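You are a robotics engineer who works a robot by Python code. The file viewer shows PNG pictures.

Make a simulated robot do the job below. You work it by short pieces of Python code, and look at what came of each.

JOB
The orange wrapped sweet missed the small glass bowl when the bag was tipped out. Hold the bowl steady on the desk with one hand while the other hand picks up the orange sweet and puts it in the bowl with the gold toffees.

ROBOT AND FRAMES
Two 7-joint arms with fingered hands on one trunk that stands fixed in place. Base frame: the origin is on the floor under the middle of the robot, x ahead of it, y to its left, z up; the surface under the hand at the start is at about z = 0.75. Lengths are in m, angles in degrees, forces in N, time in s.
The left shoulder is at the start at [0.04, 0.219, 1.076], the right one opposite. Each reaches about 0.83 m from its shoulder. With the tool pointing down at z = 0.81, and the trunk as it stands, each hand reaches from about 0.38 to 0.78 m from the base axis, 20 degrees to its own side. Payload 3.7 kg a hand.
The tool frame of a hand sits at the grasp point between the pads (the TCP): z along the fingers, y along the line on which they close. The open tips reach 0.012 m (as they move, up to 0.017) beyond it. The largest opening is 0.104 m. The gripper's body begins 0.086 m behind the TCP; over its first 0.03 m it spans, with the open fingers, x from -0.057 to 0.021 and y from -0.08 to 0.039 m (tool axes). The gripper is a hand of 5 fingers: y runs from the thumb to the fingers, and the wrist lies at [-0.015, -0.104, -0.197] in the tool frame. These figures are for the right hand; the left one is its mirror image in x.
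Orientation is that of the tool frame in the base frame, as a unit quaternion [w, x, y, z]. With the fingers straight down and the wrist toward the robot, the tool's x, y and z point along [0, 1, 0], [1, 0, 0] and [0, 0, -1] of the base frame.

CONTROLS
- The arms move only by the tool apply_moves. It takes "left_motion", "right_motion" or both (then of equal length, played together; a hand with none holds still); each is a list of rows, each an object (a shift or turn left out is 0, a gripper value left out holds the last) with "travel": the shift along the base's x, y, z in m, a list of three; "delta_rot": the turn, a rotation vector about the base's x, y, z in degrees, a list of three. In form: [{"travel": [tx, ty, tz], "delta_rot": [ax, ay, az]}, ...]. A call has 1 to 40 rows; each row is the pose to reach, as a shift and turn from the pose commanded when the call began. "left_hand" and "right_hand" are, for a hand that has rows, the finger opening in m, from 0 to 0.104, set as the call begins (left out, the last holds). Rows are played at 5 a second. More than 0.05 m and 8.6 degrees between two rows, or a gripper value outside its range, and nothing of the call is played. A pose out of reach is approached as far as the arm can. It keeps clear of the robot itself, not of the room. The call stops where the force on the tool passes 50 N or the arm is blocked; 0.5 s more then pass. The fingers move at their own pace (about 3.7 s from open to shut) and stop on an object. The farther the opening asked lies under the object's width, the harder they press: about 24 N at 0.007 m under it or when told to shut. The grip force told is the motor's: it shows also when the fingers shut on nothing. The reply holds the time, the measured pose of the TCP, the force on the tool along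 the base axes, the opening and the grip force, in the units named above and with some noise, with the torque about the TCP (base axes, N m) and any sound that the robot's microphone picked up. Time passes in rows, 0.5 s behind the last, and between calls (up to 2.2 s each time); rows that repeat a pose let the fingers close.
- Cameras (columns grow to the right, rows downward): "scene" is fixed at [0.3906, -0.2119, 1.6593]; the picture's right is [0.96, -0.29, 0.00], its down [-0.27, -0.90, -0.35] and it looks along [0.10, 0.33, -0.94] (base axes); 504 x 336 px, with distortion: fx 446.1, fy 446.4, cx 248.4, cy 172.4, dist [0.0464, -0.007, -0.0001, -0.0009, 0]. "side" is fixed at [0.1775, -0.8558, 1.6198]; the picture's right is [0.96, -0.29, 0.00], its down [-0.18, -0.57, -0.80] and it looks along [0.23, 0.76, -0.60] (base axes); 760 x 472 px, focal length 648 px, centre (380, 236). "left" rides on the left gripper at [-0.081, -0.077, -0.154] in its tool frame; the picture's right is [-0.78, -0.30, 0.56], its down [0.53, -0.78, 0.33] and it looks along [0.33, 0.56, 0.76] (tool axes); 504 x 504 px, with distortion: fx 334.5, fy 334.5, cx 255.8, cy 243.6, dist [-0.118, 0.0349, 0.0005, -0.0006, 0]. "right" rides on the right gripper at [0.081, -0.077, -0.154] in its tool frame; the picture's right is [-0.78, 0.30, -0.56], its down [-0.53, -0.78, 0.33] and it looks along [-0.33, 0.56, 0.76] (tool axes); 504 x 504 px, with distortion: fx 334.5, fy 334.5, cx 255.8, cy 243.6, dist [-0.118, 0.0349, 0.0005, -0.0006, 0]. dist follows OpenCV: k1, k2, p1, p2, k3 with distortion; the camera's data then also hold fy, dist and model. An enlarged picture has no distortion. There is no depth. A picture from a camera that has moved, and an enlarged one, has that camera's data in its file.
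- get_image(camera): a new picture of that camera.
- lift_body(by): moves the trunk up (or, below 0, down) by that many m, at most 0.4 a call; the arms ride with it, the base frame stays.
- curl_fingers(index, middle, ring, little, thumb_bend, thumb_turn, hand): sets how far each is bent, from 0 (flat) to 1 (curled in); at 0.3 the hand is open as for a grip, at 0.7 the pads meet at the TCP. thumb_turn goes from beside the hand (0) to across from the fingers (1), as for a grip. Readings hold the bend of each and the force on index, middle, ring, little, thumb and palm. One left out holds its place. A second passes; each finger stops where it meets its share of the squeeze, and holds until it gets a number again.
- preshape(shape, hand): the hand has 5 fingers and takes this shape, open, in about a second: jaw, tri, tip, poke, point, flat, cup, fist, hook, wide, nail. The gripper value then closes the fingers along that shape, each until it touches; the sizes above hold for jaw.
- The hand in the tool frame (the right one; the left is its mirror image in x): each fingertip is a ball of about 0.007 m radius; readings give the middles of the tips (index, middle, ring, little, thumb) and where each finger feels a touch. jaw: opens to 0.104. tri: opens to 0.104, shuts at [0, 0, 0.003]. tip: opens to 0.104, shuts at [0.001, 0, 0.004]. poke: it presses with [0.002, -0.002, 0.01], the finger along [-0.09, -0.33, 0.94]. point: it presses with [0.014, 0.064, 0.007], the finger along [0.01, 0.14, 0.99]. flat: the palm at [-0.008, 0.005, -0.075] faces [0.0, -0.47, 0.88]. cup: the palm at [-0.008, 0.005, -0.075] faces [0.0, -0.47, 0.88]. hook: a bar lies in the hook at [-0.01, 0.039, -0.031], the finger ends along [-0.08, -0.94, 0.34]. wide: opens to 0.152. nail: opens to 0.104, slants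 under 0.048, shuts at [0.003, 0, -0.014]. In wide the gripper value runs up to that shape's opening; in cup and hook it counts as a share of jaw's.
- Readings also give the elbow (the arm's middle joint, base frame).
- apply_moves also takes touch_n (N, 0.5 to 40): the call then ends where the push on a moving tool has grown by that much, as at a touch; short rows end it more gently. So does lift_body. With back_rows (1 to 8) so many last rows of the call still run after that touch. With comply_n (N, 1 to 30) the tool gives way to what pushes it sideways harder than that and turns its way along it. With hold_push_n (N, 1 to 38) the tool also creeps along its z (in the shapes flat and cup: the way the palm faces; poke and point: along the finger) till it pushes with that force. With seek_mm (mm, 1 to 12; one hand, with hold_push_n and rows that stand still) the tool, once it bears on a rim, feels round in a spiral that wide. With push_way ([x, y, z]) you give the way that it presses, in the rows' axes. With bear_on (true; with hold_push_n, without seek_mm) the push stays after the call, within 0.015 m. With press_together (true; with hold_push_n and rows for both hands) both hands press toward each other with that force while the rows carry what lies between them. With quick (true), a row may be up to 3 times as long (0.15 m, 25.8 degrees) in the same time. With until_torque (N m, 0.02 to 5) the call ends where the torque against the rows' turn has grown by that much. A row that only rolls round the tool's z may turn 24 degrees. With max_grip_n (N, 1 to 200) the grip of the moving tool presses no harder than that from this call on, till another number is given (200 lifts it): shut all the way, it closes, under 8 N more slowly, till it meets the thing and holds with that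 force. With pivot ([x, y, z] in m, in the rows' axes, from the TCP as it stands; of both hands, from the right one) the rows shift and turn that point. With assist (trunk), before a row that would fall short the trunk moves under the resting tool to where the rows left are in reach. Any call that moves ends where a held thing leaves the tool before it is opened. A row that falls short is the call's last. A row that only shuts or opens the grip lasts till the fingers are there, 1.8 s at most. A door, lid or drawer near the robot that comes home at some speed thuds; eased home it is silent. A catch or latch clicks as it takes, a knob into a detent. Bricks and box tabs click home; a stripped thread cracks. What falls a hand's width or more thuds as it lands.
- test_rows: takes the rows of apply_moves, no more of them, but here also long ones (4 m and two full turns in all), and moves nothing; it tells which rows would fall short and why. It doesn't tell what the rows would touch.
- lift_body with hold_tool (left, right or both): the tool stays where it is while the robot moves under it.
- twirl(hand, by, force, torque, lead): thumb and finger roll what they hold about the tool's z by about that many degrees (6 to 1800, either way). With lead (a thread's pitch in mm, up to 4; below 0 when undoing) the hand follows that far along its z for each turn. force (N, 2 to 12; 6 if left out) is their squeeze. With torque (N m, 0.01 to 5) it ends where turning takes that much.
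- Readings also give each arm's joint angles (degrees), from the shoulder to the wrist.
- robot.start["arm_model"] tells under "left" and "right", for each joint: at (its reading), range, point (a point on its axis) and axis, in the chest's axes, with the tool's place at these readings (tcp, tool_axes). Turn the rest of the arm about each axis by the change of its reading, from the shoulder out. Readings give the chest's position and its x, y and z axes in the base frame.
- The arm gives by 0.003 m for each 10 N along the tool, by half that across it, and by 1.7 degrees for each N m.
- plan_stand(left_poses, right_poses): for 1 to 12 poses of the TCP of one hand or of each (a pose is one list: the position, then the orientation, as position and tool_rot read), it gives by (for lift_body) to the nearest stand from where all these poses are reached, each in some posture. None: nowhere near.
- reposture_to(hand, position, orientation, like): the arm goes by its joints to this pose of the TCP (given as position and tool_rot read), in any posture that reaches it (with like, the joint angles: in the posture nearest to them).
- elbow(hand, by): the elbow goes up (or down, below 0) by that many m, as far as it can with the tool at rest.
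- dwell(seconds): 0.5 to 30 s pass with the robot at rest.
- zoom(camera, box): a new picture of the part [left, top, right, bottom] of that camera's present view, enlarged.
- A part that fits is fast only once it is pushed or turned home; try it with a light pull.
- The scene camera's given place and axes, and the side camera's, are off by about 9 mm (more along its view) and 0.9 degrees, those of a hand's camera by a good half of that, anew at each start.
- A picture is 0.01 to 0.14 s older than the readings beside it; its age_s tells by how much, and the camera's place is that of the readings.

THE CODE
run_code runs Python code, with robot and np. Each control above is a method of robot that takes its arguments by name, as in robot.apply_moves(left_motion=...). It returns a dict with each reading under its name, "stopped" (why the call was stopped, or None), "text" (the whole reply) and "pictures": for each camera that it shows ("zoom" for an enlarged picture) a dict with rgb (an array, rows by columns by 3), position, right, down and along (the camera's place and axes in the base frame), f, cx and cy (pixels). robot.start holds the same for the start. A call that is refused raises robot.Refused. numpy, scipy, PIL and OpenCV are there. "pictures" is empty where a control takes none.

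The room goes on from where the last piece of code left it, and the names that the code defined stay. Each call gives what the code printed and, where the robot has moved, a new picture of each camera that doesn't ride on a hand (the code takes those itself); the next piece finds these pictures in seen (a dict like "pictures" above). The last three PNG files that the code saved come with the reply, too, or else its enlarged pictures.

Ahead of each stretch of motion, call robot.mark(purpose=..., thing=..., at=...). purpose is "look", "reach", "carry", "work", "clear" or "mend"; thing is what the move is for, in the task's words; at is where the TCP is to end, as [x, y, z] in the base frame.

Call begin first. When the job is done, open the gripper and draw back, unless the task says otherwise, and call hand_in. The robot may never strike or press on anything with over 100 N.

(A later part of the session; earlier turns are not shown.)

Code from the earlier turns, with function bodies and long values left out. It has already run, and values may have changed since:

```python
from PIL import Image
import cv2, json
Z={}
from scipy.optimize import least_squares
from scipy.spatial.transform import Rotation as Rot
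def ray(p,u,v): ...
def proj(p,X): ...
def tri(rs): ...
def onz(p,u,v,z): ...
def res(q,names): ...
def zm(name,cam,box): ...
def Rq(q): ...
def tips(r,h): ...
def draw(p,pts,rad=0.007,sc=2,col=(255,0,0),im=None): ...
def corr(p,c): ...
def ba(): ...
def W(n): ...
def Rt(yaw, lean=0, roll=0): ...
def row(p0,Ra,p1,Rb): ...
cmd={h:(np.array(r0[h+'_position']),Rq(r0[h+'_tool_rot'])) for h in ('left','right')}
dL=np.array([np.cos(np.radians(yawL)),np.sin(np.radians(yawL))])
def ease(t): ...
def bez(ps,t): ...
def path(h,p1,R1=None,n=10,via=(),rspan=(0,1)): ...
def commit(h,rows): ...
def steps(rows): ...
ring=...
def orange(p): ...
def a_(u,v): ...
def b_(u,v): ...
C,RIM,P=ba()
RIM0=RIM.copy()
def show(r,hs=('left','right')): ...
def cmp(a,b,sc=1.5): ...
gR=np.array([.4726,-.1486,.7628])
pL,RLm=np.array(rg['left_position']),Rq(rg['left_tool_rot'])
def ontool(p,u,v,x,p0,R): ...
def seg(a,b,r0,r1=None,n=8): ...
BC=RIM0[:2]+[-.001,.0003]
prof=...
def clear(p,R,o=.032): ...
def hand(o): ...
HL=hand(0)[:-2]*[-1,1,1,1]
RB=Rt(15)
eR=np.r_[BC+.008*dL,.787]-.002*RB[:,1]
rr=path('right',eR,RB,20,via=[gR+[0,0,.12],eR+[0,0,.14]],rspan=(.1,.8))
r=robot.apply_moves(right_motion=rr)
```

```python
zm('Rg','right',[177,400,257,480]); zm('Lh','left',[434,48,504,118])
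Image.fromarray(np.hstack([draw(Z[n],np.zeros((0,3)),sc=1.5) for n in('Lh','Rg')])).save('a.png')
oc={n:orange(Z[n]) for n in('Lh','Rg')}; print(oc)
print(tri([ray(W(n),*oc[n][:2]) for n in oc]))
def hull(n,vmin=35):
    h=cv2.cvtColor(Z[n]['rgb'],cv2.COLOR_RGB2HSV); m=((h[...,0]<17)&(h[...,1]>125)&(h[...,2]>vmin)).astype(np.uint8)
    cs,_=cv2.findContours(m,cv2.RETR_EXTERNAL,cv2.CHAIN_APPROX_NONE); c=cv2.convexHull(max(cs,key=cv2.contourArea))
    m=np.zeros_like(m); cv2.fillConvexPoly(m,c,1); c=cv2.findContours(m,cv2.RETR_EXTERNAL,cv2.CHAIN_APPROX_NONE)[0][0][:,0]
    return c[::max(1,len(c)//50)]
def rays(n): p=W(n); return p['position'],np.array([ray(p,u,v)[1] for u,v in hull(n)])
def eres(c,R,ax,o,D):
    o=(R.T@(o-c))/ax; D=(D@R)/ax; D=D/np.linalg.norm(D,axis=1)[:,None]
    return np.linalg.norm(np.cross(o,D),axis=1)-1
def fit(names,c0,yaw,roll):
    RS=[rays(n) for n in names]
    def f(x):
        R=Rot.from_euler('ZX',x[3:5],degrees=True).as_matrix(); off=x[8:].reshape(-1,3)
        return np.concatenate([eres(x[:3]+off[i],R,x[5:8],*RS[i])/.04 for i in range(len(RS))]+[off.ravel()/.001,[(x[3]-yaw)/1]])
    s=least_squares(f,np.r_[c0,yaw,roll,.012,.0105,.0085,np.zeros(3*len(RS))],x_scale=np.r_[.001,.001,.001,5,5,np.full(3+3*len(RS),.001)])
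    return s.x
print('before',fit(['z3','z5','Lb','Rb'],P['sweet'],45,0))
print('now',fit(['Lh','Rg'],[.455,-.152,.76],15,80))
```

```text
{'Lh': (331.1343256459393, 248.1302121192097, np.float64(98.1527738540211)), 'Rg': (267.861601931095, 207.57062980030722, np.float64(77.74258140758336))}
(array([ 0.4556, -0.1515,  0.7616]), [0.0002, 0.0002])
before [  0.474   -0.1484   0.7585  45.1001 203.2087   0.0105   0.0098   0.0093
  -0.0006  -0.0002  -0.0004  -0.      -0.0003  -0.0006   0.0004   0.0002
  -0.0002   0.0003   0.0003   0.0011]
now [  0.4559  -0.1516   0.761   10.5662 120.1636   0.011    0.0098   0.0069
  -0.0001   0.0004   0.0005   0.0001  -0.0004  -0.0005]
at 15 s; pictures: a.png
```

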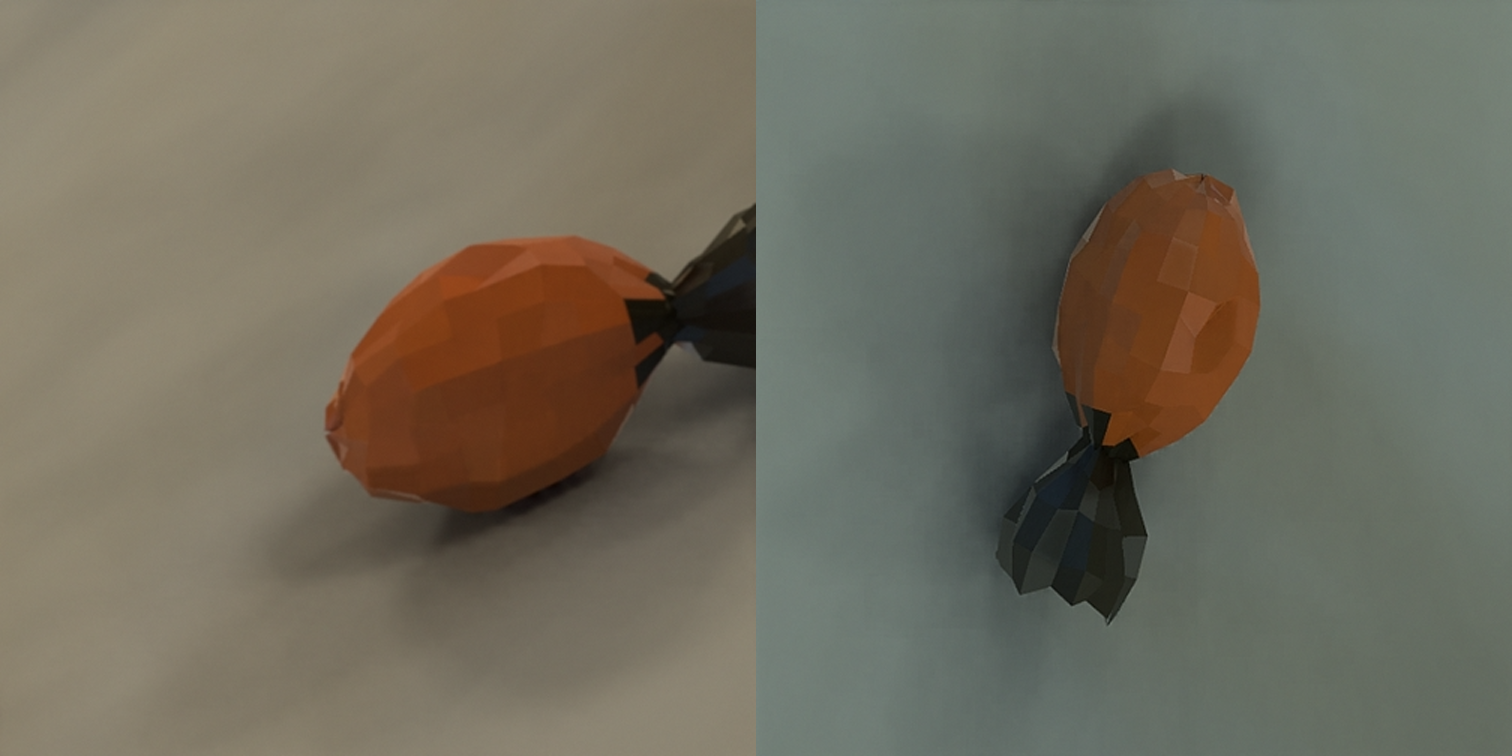

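```python
nose=tri([ray(W('Lh'),*a_(333,422)),ray(W('Rg'),*b_(1203,180))]); neck=tri([ray(W('Lh'),*a_(677,308)),ray(W('Rg'),*b_(1105,452))])
print(nose,neck); d=nose[0]-neck[0]; ax=np.degrees(np.arctan2(d[1],d[0])); print(ax,np.linalg.norm(d),(nose[0]+neck[0])/2)
SW=np.array([.4557,-.1515,.761])
for yaw in (ax-90,ax-80):
    RR=Rt(yaw,1); gR=np.r_[SW[:2],.762]
    rr=path('right',gR,RR,16,via=[gR+[0,0,.10],gR+[0,0,.05]],rspan=(0,.8))
    print(yaw,steps(rr),robot.test_rows(right_motion=rr)['text'])
    print(np.min([clear(cmd['right'][0]+w['travel'],Rot.from_rotvec(w['delta_rot'],degrees=True).as_matrix()@cmd['right'][1],.03) for w in rr],axis=0))
```

```text
(array([ 0.4665, -0.152 ,  0.764 ]), [0.0002, 0.0002]) (array([ 0.4443, -0.1496,  0.7605]), [0.0002, 0.0002])
-6.179853168841753 0.022578543318591215 [ 0.4554 -0.1508  0.7623]
-96.17985316884176 (np.float64(0.013483335083233877), np.float64(10.231543392433686)) every row is in reach
right fingertips at the last pose, as now bent (base frame): [[0.464, -0.159, 0.757], [0.446, -0.159, 0.758], [0.432, -0.141, 0.817], [0.421, -0.139, 0.824], [0.457, -0.141, 0.759]]
[0.0837 0.0667]
-86.17985316884176 (np.float64(0.013483335083233877), np.float64(9.062411087944874)) every row is in reach
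right fingertips at the last pose, as now bent (base frame): [[0.466, -0.157, 0.757], [0.448, -0.16, 0.758], [0.431, -0.145, 0.817], [0.42, -0.145, 0.824], [0.455, -0.141, 0.759]]
[0.0788 0.0667]
at 15 s; pictures: scene, side
```

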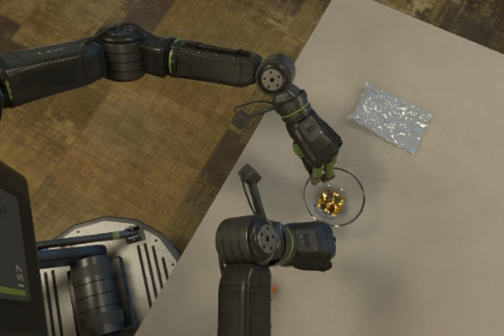

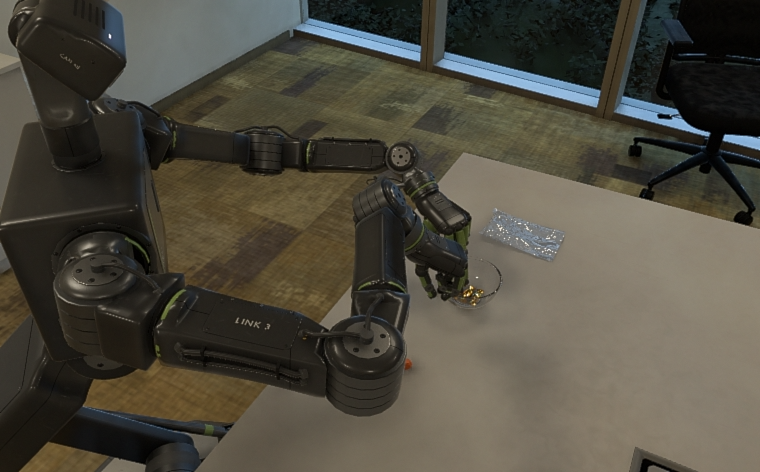

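```python
RR=Rt(-92,1); gR=np.r_[SW[:2],.762]; preR=gR+[0,0,.03]
rr=path('right',preR,RR,16,via=[preR+[0,0,.06]]); print(steps(rr))
robot.mark(purpose='mend',thing='orange wrapped sweet',at=gR.tolist())
r=robot.apply_moves(right_motion=rr,right_hand=.03); commit('right',rr); print(r['text']); r2=r
zm('Ri','right',[190,250,310,370]); zm('Li','left',[394,10,504,120]); zm('Si','side',[375,320,445,390])
T2=tips(r,'right')[[0,1,4]]
Image.fromarray(np.hstack([draw(W(n),SW,rad=.01,sc=1.5,im=draw(W(n),T2,sc=1.5)) for n in('Li','Ri')])).save('a.png')
Image.fromarray(draw(W('Si'),SW,rad=.01,sc=1.5,im=draw(W('Si'),T2,sc=1.5))).save('b.png')
oc={n:orange(Z[n]) for n in('Li','Ri')}; print(oc)
print(tri([ray(W(n),*oc[n][:2]) for n in oc]),preR)
```

```text
(np.float64(0.011455031713212577), np.float64(7.771402232870416))
clock: 18.4
left_position: [0.6078, 0.033, 0.7996]
left_tool_rot: [0.174, 0.969, 0.17, 0.031]
left_ft_force: [-0.1, -0.9, 1.4]
left_torque: [-0.03, 0.0, 0.05]
left_opening: 0.0
left_grasp_force: 6.0
left_shape: tri
left_bend: [0.69, 0.7, 1.0, 1.0, 0.7, 1.0]
left_finger forces: [4.1, 2.4, 0.1, 0.0, 6.5, 0.0]
left_fingertips: [[-0.0092, 0.0045, 0.0038], [0.008, 0.0064, 0.0036], [0.0254, -0.0043, -0.066], [0.0365, -0.0058, -0.0711], [-0.0015, -0.008, 0.0026]]
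left_touch: [[-0.009, 0.0002, 0.0038], [0.0105, 0.0016, 0.0044], -, -, [-0.0013, -0.0021, 0.0033]]
left_joint angles: [59.2, 22.9, -54.5, 64.0, 96.8, -53.5, -52.2]
left_elbow: [0.2989, 0.3278, 0.9324]
right_position: [0.4553, -0.1504, 0.7915]
right_tool_rot: [0.009, 1.0, -0.018, -0.001]
right_ft_force: [-0.4, 0.0, 0.0]
right_torque: [0.0, 0.02, -0.02]
right_opening: 0.0275
right_grasp_force: 0.1
right_shape: tri
right_bend: [0.58, 0.58, 0.95, 0.96, 0.59, 1.0]
right_finger forces: [0.0, 0.0, 0.0, 0.1, 0.1, 0.0]
right_fingertips: [[0.0089, 0.021, 0.0049], [-0.0084, 0.0216, 0.0044], [-0.0249, -0.0063, -0.055], [-0.0353, -0.0081, -0.0621], [0.0002, -0.0235, 0.003]]
right_joint angles: [96.4, 17.5, -114.8, 93.5, -93.9, 103.9, -13.6]
right_elbow: [0.3463, -0.2983, 1.1007]
right joints allow a turn about the tool's z of: [200.0, -130.0]
trunk travel left (down, up): [-0.314, 0.158]
chest position: [0.0019, -0.0002, 1.075]
chest axes: [[1.0, 0.0, -0.0027], [0.0, 1.0, -0.0003], [0.0027, 0.0003, 1.0]]
{'Li': (382.3220954505161, 329.7843927825913, np.float64(60.91418835742989)), 'Ri': (182.34796573875803, 261.56392259497187, np.float64(63.352737548518114))}
(array([ 0.4552, -0.1528,  0.7602]), [0.0001, 0.0001]) [ 0.4557 -0.1515  0.792 ]
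at 18 s; pictures: scene, side, a.png, b.png
```

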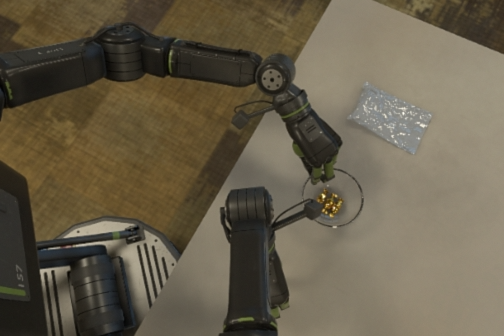

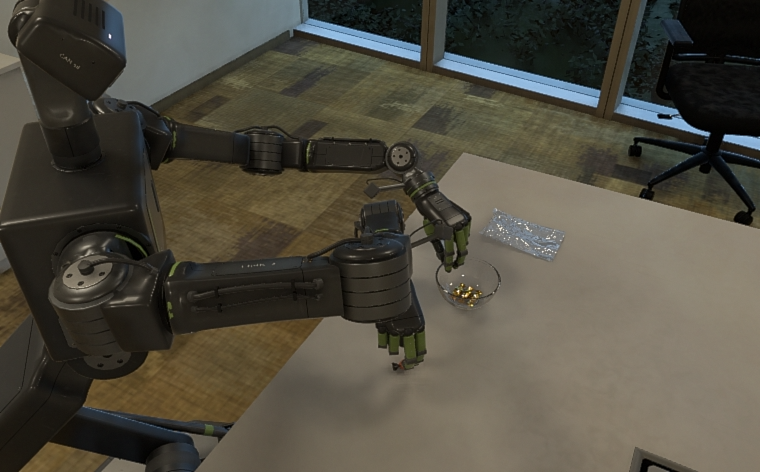

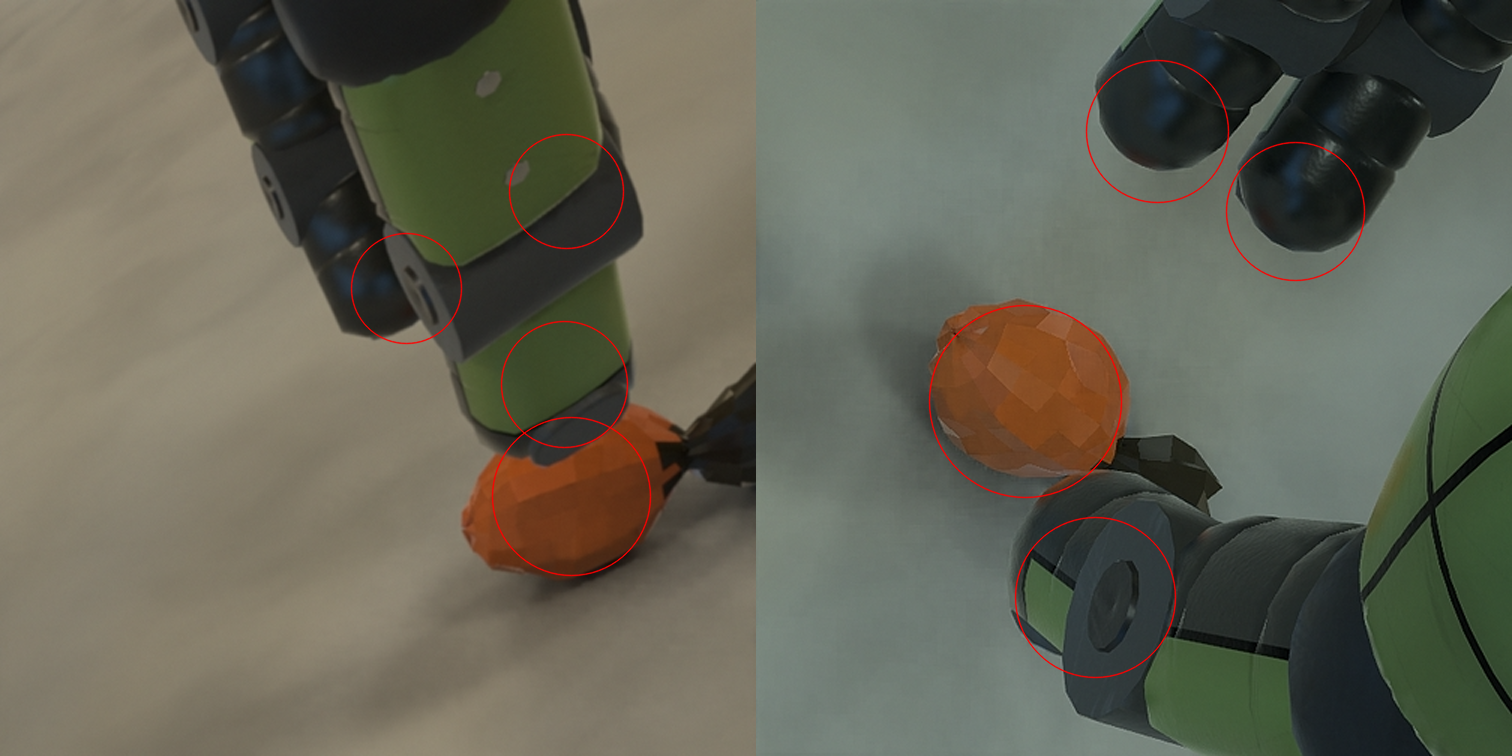

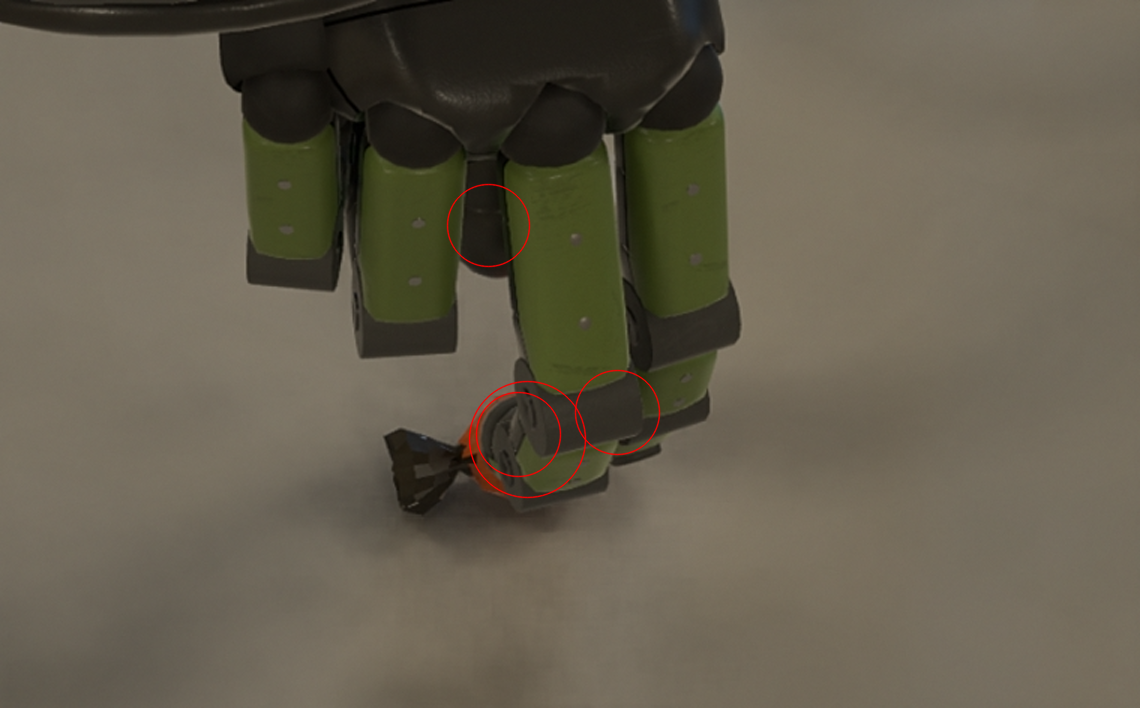

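```python
gR=np.array([.4562,-.1525,.7623])
robot.mark(purpose='mend',thing='orange wrapped sweet',at=gR.tolist())
rr=path('right',gR,RR,5)
r=robot.apply_moves(right_motion=rr); commit('right',rr); show(r)
def snap(k):
    zm('L'+k,'left',[404,35,504,135]); zm('R'+k,'right',[225,255,325,355]); zm('S'+k,'side',[385,345,425,385])
    s=Z['S'+k]['rgb']; s=cv2.resize(s[:,144:616],(504,504))
    return np.hstack([Z['L'+k]['rgb'],Z['R'+k]['rgb'],s])
ims=[snap('j')]
if r['stopped'] is None and max(r['right_finger forces'])<.6:
    r=robot.apply_moves(right_motion=[{'travel':[0,0,0]}],right_hand=0.0,max_grip_n=3); show(r); ims.append(snap('k'))
Image.fromarray(np.vstack(ims)).save('a.png')
zm('b4','side',[430,255,510,315]); Image.fromarray(cmp('b2','b4',1.5)).save('b.png')
```

```text
stopped: None clock 19.8
left_position: [0.6077, 0.0331, 0.7997]
left_tool_rot: [0.174, 0.969, 0.17, 0.031]
left_ft_force: [0.6, -0.4, 0.5]
left_torque: [0.0, 0.02, 0.0]
left_opening: 0.0
left_grasp_force: 6.0
left_bend: [0.69, 0.7, 1.0, 1.0, 0.69, 1.0]
left_finger forces: [4.3, 2.3, 0.1, 0.1, 6.3, 0.1]
left_fingertips: [[-0.0086, 0.0047, 0.0054], [0.008, 0.0064, 0.0036], [0.0254, -0.0043, -0.066], [0.0365, -0.0058, -0.0711], [-0.0015, -0.008, 0.0026]]
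left_touch: [[-0.0093, 0.0009, 0.0047], [0.0101, 0.0019, 0.0044], -, -, [-0.0006, -0.0017, 0.0033]]
right_position: [0.4562, -0.1525, 0.7626]
right_tool_rot: [0.009, 1.0, -0.018, -0.001]
right_ft_force: [-0.4, -0.4, 0.5]
right_torque: [0.03, -0.01, 0.02]
right_opening: 0.0276
right_grasp_force: 0.1
right_bend: [0.58, 0.58, 0.95, 0.96, 0.59, 1.0]
right_finger forces: [0.1, 0.1, 0.1, 0.0, 1.4, 0.0]
right_fingertips: [[0.0089, 0.021, 0.0049], [-0.0084, 0.0216, 0.0044], [-0.0249, -0.0063, -0.055], [-0.0353, -0.0081, -0.0621], [0.0002, -0.0235, 0.003]]
right_touch: [-, -, -, -, [0.004, -0.0263, 0.0116]]
at 20 s; pictures: scene, side, a.png, b.png
```

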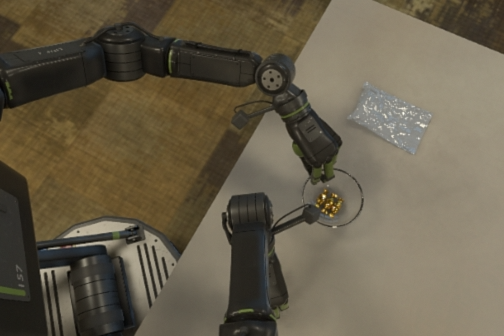

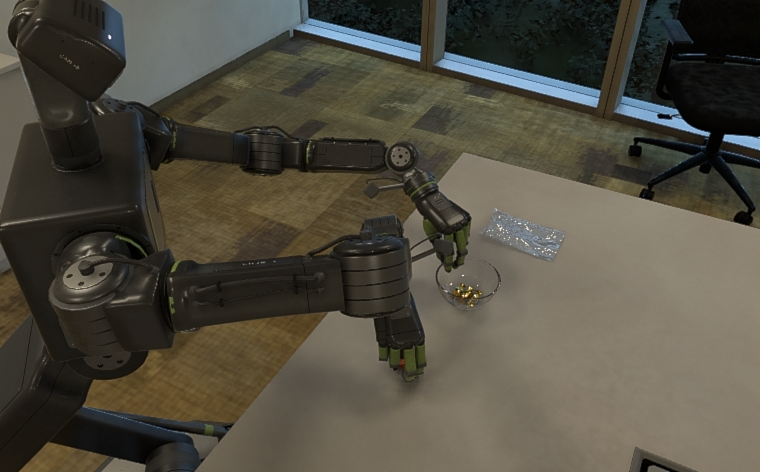

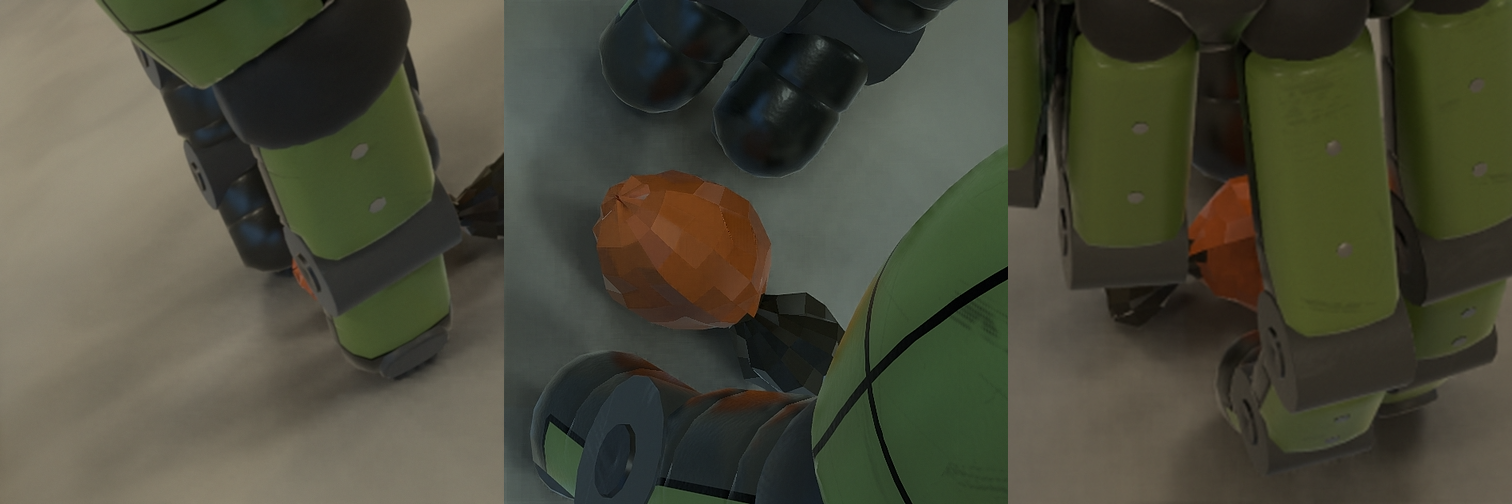

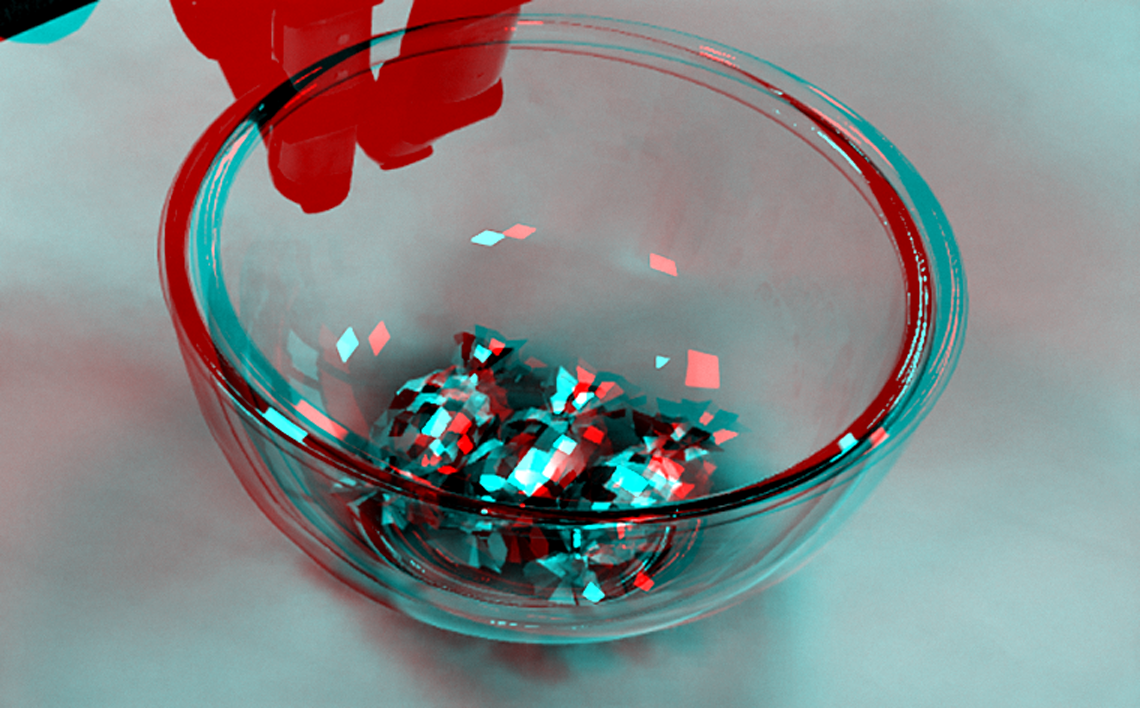

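```python
rr=[{'travel':[0,0,.0006],'delta_rot':[0,0,0]}]
r=robot.apply_moves(right_motion=rr,right_hand=0.0,max_grip_n=3); commit('right',rr); show(r); ims.append(snap('k'))
Image.fromarray(np.vstack(ims)).save('a.png')
```

```text
stopped: None clock 21.3
left_position: [0.6076, 0.033, 0.7998]
left_tool_rot: [0.174, 0.969, 0.17, 0.031]
left_ft_force: [-0.8, 0.1, 0.5]
left_torque: [-0.03, 0.01, 0.0]
left_opening: 0.0
left_grasp_force: 5.6
left_bend: [0.69, 0.7, 1.0, 1.0, 0.7, 1.0]
left_finger forces: [4.0, 2.8, 0.0, 0.1, 6.3, 0.0]
left_fingertips: [[-0.009, 0.0042, 0.0038], [0.0096, 0.0076, 0.0042], [0.0254, -0.0043, -0.066], [0.0365, -0.0058, -0.0711], [-0.0015, -0.008, 0.0026]]
left_touch: [[-0.0089, -0.0002, 0.0036], [0.0108, 0.002, 0.0049], -, -, [-0.0005, -0.0029, 0.0027]]
right_position: [0.4574, -0.1529, 0.7626]
right_tool_rot: [0.009, 1.0, -0.018, -0.001]
right_ft_force: [-0.9, 1.0, 1.7]
right_torque: [0.0, 0.01, 0.0]
right_opening: 0.0055
right_grasp_force: 2.6
right_bend: [0.67, 0.66, 0.98, 0.98, 0.67, 1.0]
right_finger forces: [2.6, 2.6, 0.1, 0.1, 5.3, 0.0]
right_fingertips: [[0.0092, 0.008, 0.0047], [-0.0088, 0.0117, 0.0052], [-0.0243, -0.0068, -0.0596], [-0.0363, -0.0081, -0.0655], [-0.0004, -0.0151, 0.0048]]
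right_touch: [[0.0059, 0.0045, 0.0052], [-0.0069, 0.0066, 0.0041], -, -, [0.0002, -0.0097, 0.0047]]
at 21 s; pictures: scene, side, a.png
```

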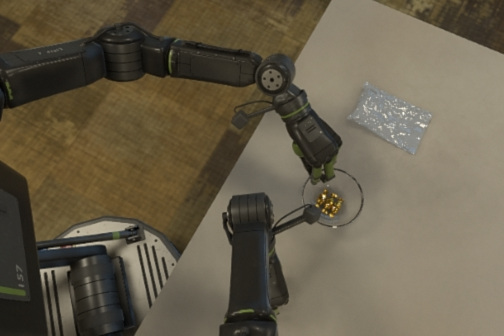

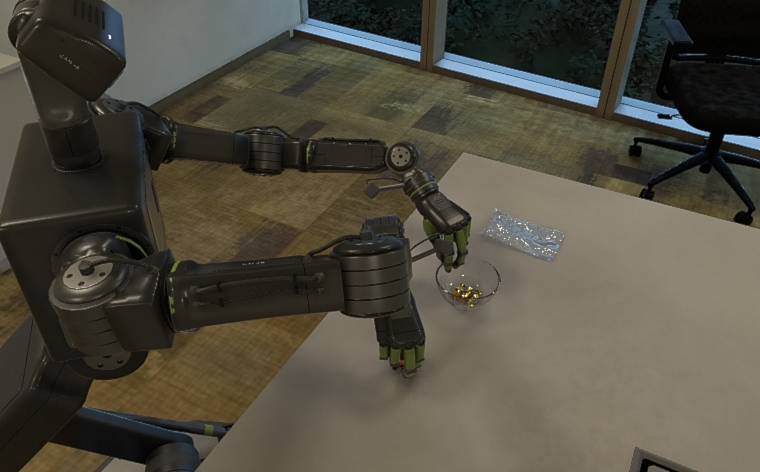

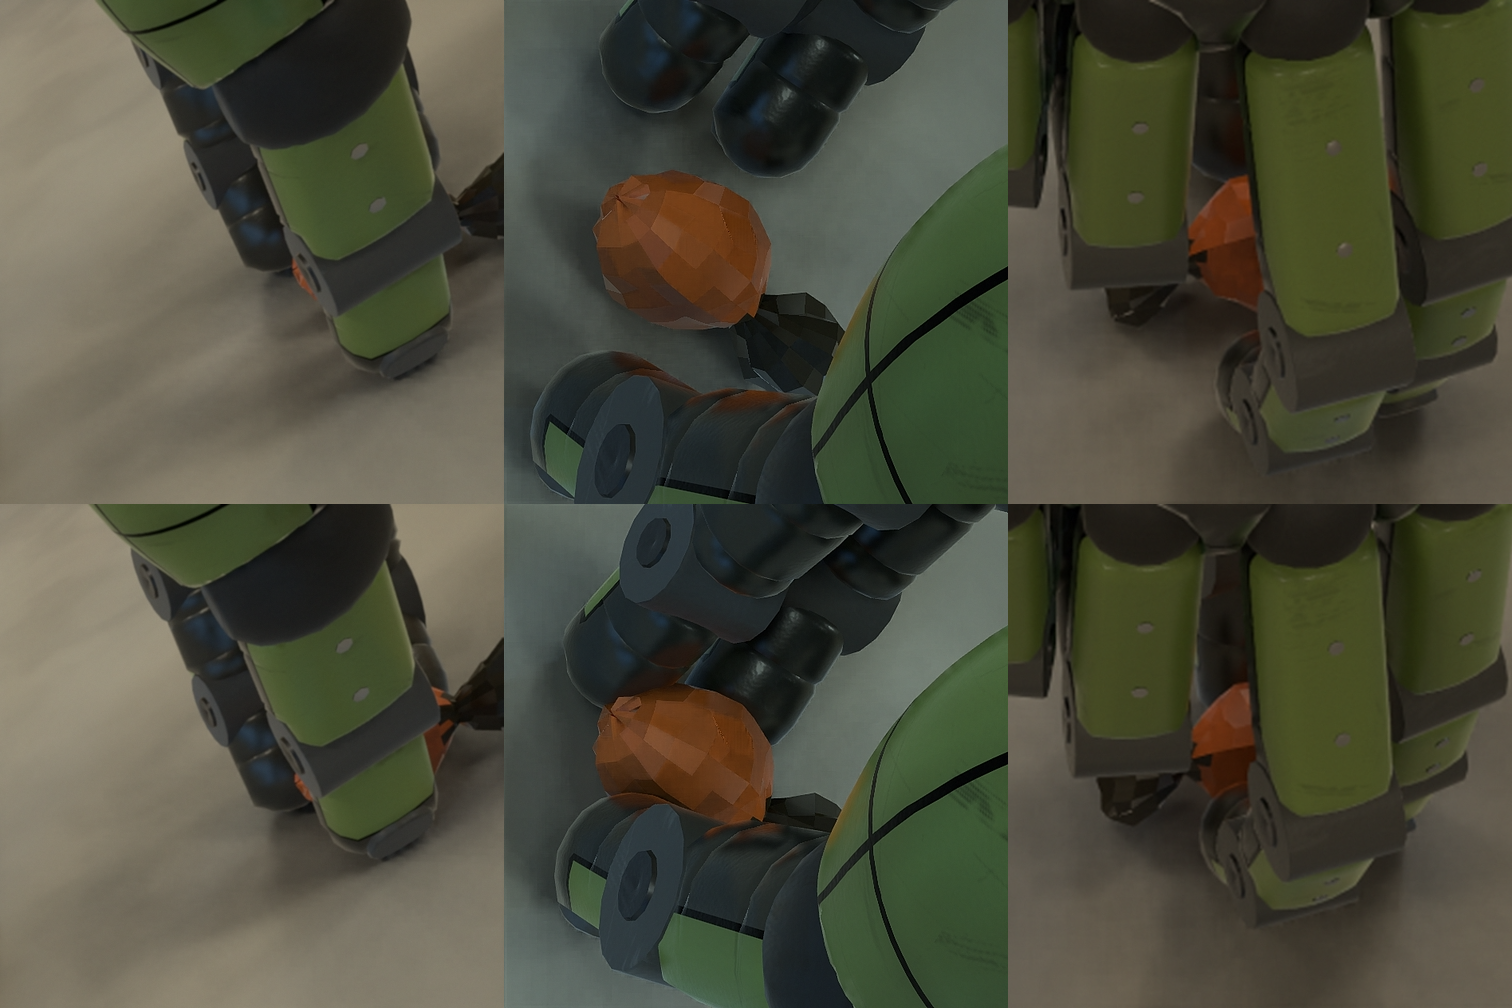

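```python
robot.mark(purpose='carry',thing='orange wrapped sweet',at=eR.tolist())
rr=[{'travel':[0,0,z],'delta_rot':[0,0,0]} for z in (.003,.009,.016)]
r=robot.apply_moves(right_motion=rr); commit('right',rr); show(r); ims.append(snap('l'))
Image.fromarray(np.vstack(ims[-2:])).save('a.png'); Image.fromarray(cmp('Rk','Rl',2)).save('b.png')
zm('b5','side',[430,255,510,315]); Image.fromarray(cmp('b4','b5',1.5)).save('c.png')
```

```text
stopped: None clock 22.4
left_position: [0.6077, 0.0331, 0.7998]
left_tool_rot: [0.174, 0.969, 0.17, 0.031]
left_ft_force: [-0.4, -0.5, -0.1]
left_torque: [-0.02, 0.03, -0.02]
left_opening: 0.0
left_grasp_force: 6.2
left_bend: [0.69, 0.7, 1.0, 1.0, 0.7, 1.0]
left_finger forces: [4.0, 2.9, 0.0, 0.1, 6.3, 0.0]
left_fingertips: [[-0.009, 0.0042, 0.0038], [0.0096, 0.0076, 0.0042], [0.0254, -0.0043, -0.066], [0.0365, -0.0058, -0.0711], [-0.0015, -0.008, 0.0026]]
left_touch: [[-0.009, 0.0002, 0.0038], [0.0111, 0.0016, 0.0032], -, -, [-0.0003, -0.0035, 0.0031]]
right_position: [0.4571, -0.1543, 0.7789]
right_tool_rot: [0.009, 1.0, -0.018, -0.001]
right_ft_force: [-0.2, -0.6, 0.9]
right_torque: [0.01, -0.03, -0.03]
right_opening: 0.0055
right_grasp_force: 2.5
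right_bend: [0.67, 0.65, 0.98, 0.99, 0.67, 1.0]
right_finger forces: [2.3, 2.5, 0.1, 0.0, 4.6, 0.0]
right_fingertips: [[0.0092, 0.008, 0.0047], [-0.0088, 0.0117, 0.0052], [-0.0249, -0.0065, -0.0599], [-0.0377, -0.0064, -0.0657], [-0.0004, -0.0151, 0.0048]]
right_touch: [[0.0053, 0.0037, 0.0053], [-0.0066, 0.0072, 0.0041], -, -, [-0.0015, -0.0091, 0.0042]]
at 22 s; pictures: scene, side, a.png, b.png, c.png
```

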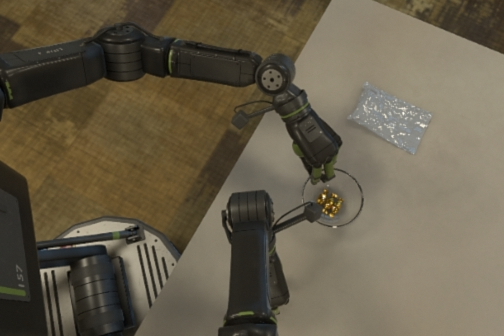

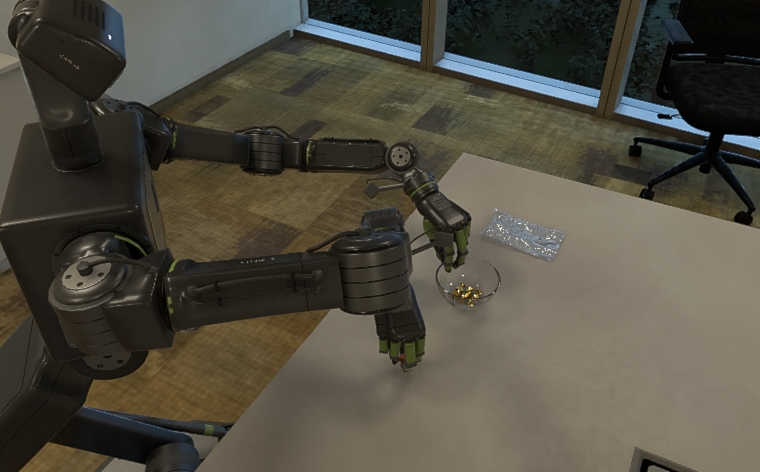

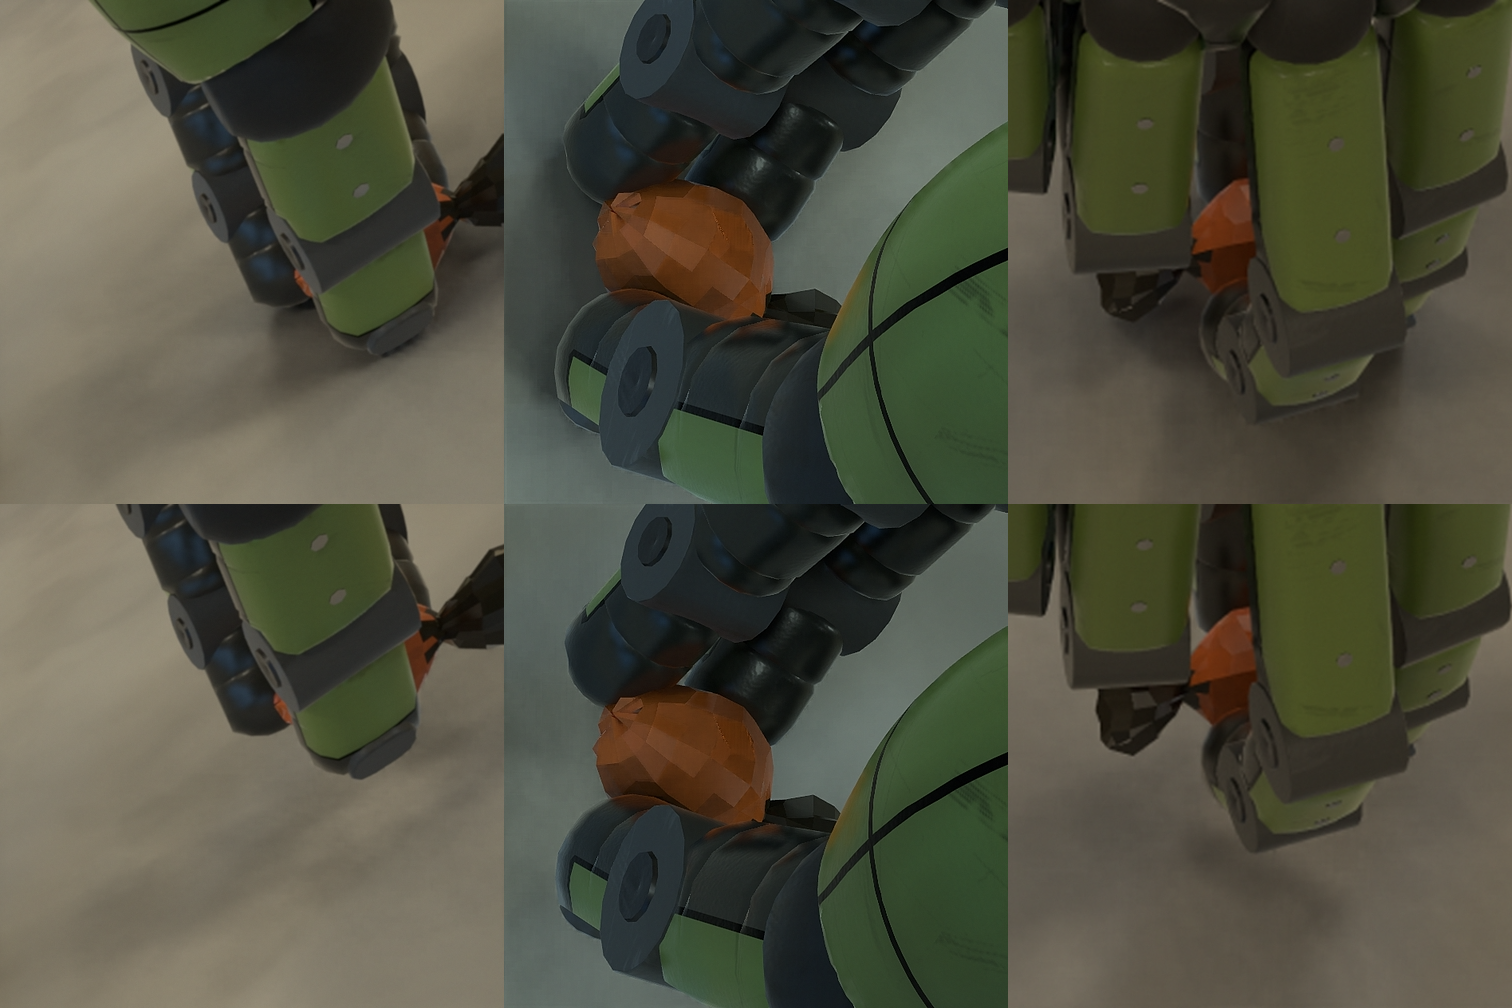

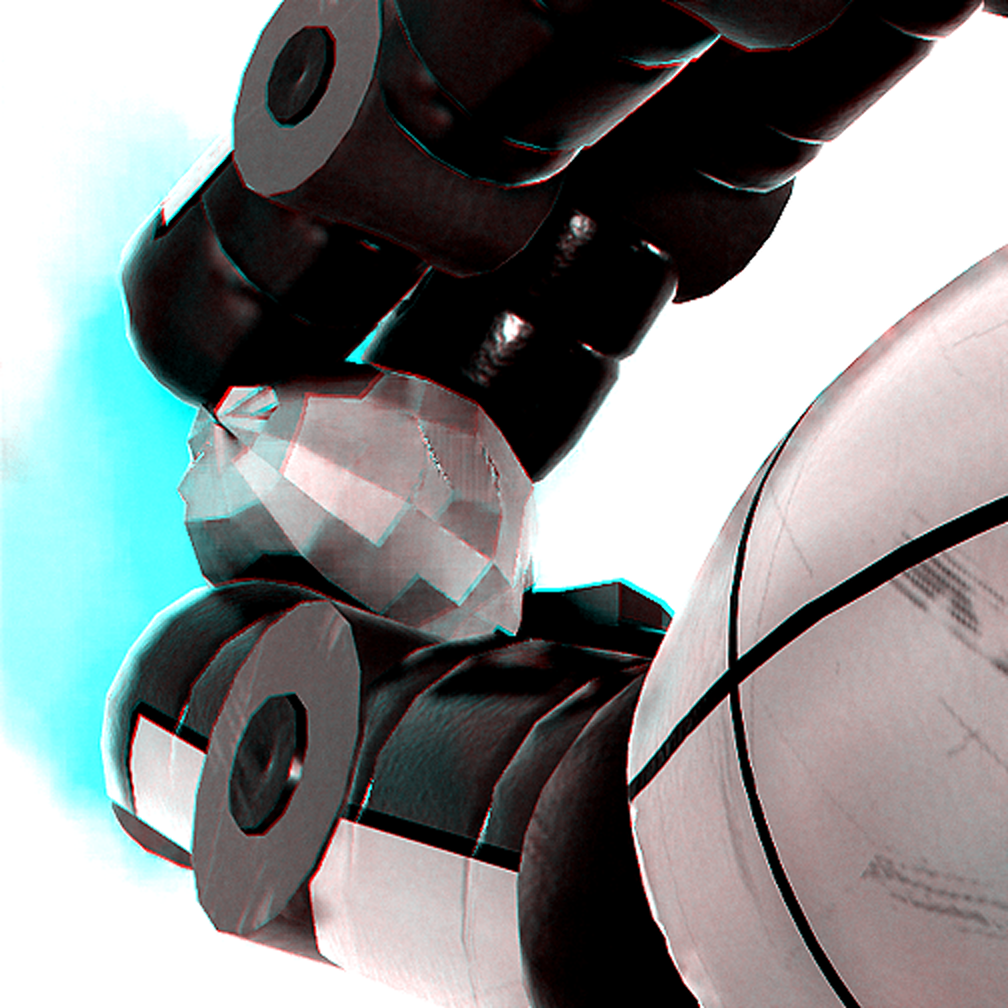

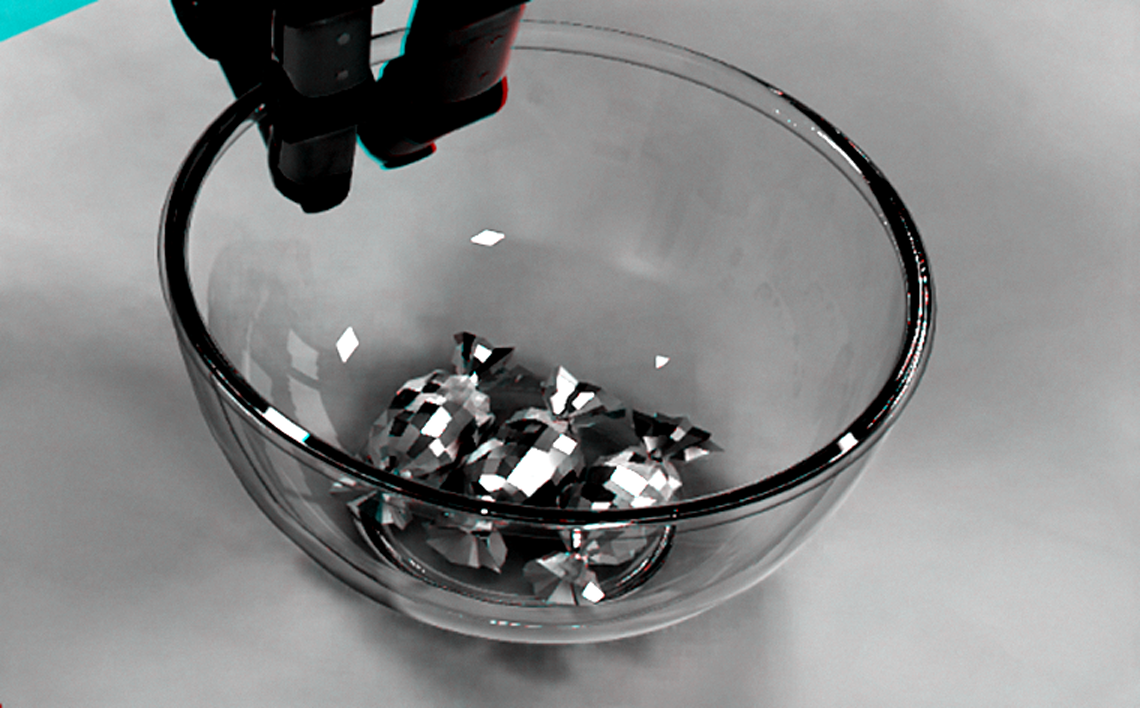

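```python
pts=[(158,250),(540,19),(937,290),(560,525),(275,100),(830,118),(830,465),(260,430)]
s=least_squares(lambda q:[np.linalg.norm(onz(W('b5'),u/1.5,v/1.5,RIM0[2])[:2]-q[:2])-q[2] for u,v in pts],[.624,-.021,.062]); print(s.x)
BC=s.x[:2]; BW=np.vstack([ring([*BC,z,rr_],72) for z,rr_ in prof])
RB=Rt(5); eR=np.r_[BC+.008*dL,.786]-.001*RB[:,1]
rr=path('right',eR,RB,23,via=[cmd['right'][0]+[0,0,.10],eR+[0,-.01,.13]],rspan=(0,.78)); print(eR,steps(rr))
cl=np.array([clear(cmd['right'][0]+w['travel'],Rot.from_rotvec(w['delta_rot'],degrees=True).as_matrix()@cmd['right'][1],.012) for w in rr]); print(cl.T)
t=robot.test_rows(right_motion=rr); print(t['text'])
if t['text'].startswith('every row') and cl[:,0].min()>.015 and cl[:,1].min()>.007 and steps(rr)[1]<8.6 and np.linalg.norm(BC-[.6236,-.0213])<.003:
    robot.mark(purpose='carry',thing='orange wrapped sweet',at=eR.tolist())
    r=robot.apply_moves(right_motion=rr); commit('right',rr); show(r)
    zm('Sd','side',[410,220,520,320]); zm('Lf','left',[200,150,380,330]); zm('Rf','right',[130,190,350,410])
    Image.fromarray(np.hstack([draw(Z[n],np.zeros((0,3)),sc=1.5) for n in('Lf','Rf')])).save('a.png')
    Image.fromarray(draw(W('Sd'),np.zeros((0,3)),sc=1.5)).save('b.png')
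```

```text
[ 0.6241 -0.0226  0.0613]
[ 0.6258 -0.0302  0.786 ] (np.float64(0.020245426409886667), np.float64(8.080023060220972))
[[0.0898 0.0913 0.0941 0.0982 0.1029 0.1077 0.1131 0.1136 0.1114 0.1099
  0.1075 0.0964 0.0802 0.0664 0.0527 0.0409 0.0333 0.0294 0.0276 0.0262
  0.0251 0.0244 0.0243]
 [0.1125 0.1172 0.1247 0.126  0.1252 0.1228 0.1136 0.1019 0.0893 0.0767
  0.0653 0.0564 0.0496 0.0427 0.0362 0.0272 0.0192 0.014  0.0134 0.0146
  0.013  0.0105 0.0098]]
every row is in reach
right fingertips at the last pose, as now bent (base frame): [[0.633, -0.021, 0.781], [0.639, -0.038, 0.781], [0.621, -0.056, 0.846], [0.622, -0.068, 0.852], [0.611, -0.032, 0.782]]
stopped: None clock 27.3
left_position: [0.6078, 0.0332, 0.7998]
left_tool_rot: [0.174, 0.97, 0.17, 0.031]
left_ft_force: [0.0, 0.6, 0.9]
left_torque: [0.0, 0.05, -0.02]
left_opening: 0.0
left_grasp_force: 6.1
left_bend: [0.69, 0.7, 1.0, 1.0, 0.7, 1.0]
left_finger forces: [4.1, 3.0, 0.0, 0.0, 6.4, 0.0]
left_fingertips: [[-0.009, 0.0042, 0.0038], [0.0096, 0.0076, 0.0042], [0.0254, -0.0043, -0.066], [0.0365, -0.0058, -0.0711], [0.0001, -0.0082, 0.0037]]
left_touch: [[-0.0084, -0.0009, 0.004], [0.0108, 0.0029, 0.0042], -, -, [0.0002, -0.0026, 0.0033]]
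right_position: [0.6268, -0.0307, 0.7856]
right_tool_rot: [0.002, 0.675, 0.738, 0.0]
right_ft_force: [0.0, -0.4, 0.0]
right_torque: [0.01, 0.0, 0.03]
right_opening: 0.0039
right_grasp_force: 3.1
right_bend: [0.67, 0.66, 0.99, 0.99, 0.68, 1.0]
right_finger forces: [2.2, 1.9, 0.0, 0.0, 4.4, 0.0]
right_fingertips: [[0.0099, 0.0072, 0.005], [-0.0087, 0.012, 0.0034], [-0.0252, -0.0063, -0.0611], [-0.0377, -0.0064, -0.0657], [-0.0004, -0.0151, 0.0048]]
right_touch: [[0.0071, 0.0033, 0.0054], [-0.0066, 0.0079, 0.0044], -, -, [-0.0006, -0.0094, 0.0043]]
at 27 s; pictures: scene, side, a.png, b.png
```

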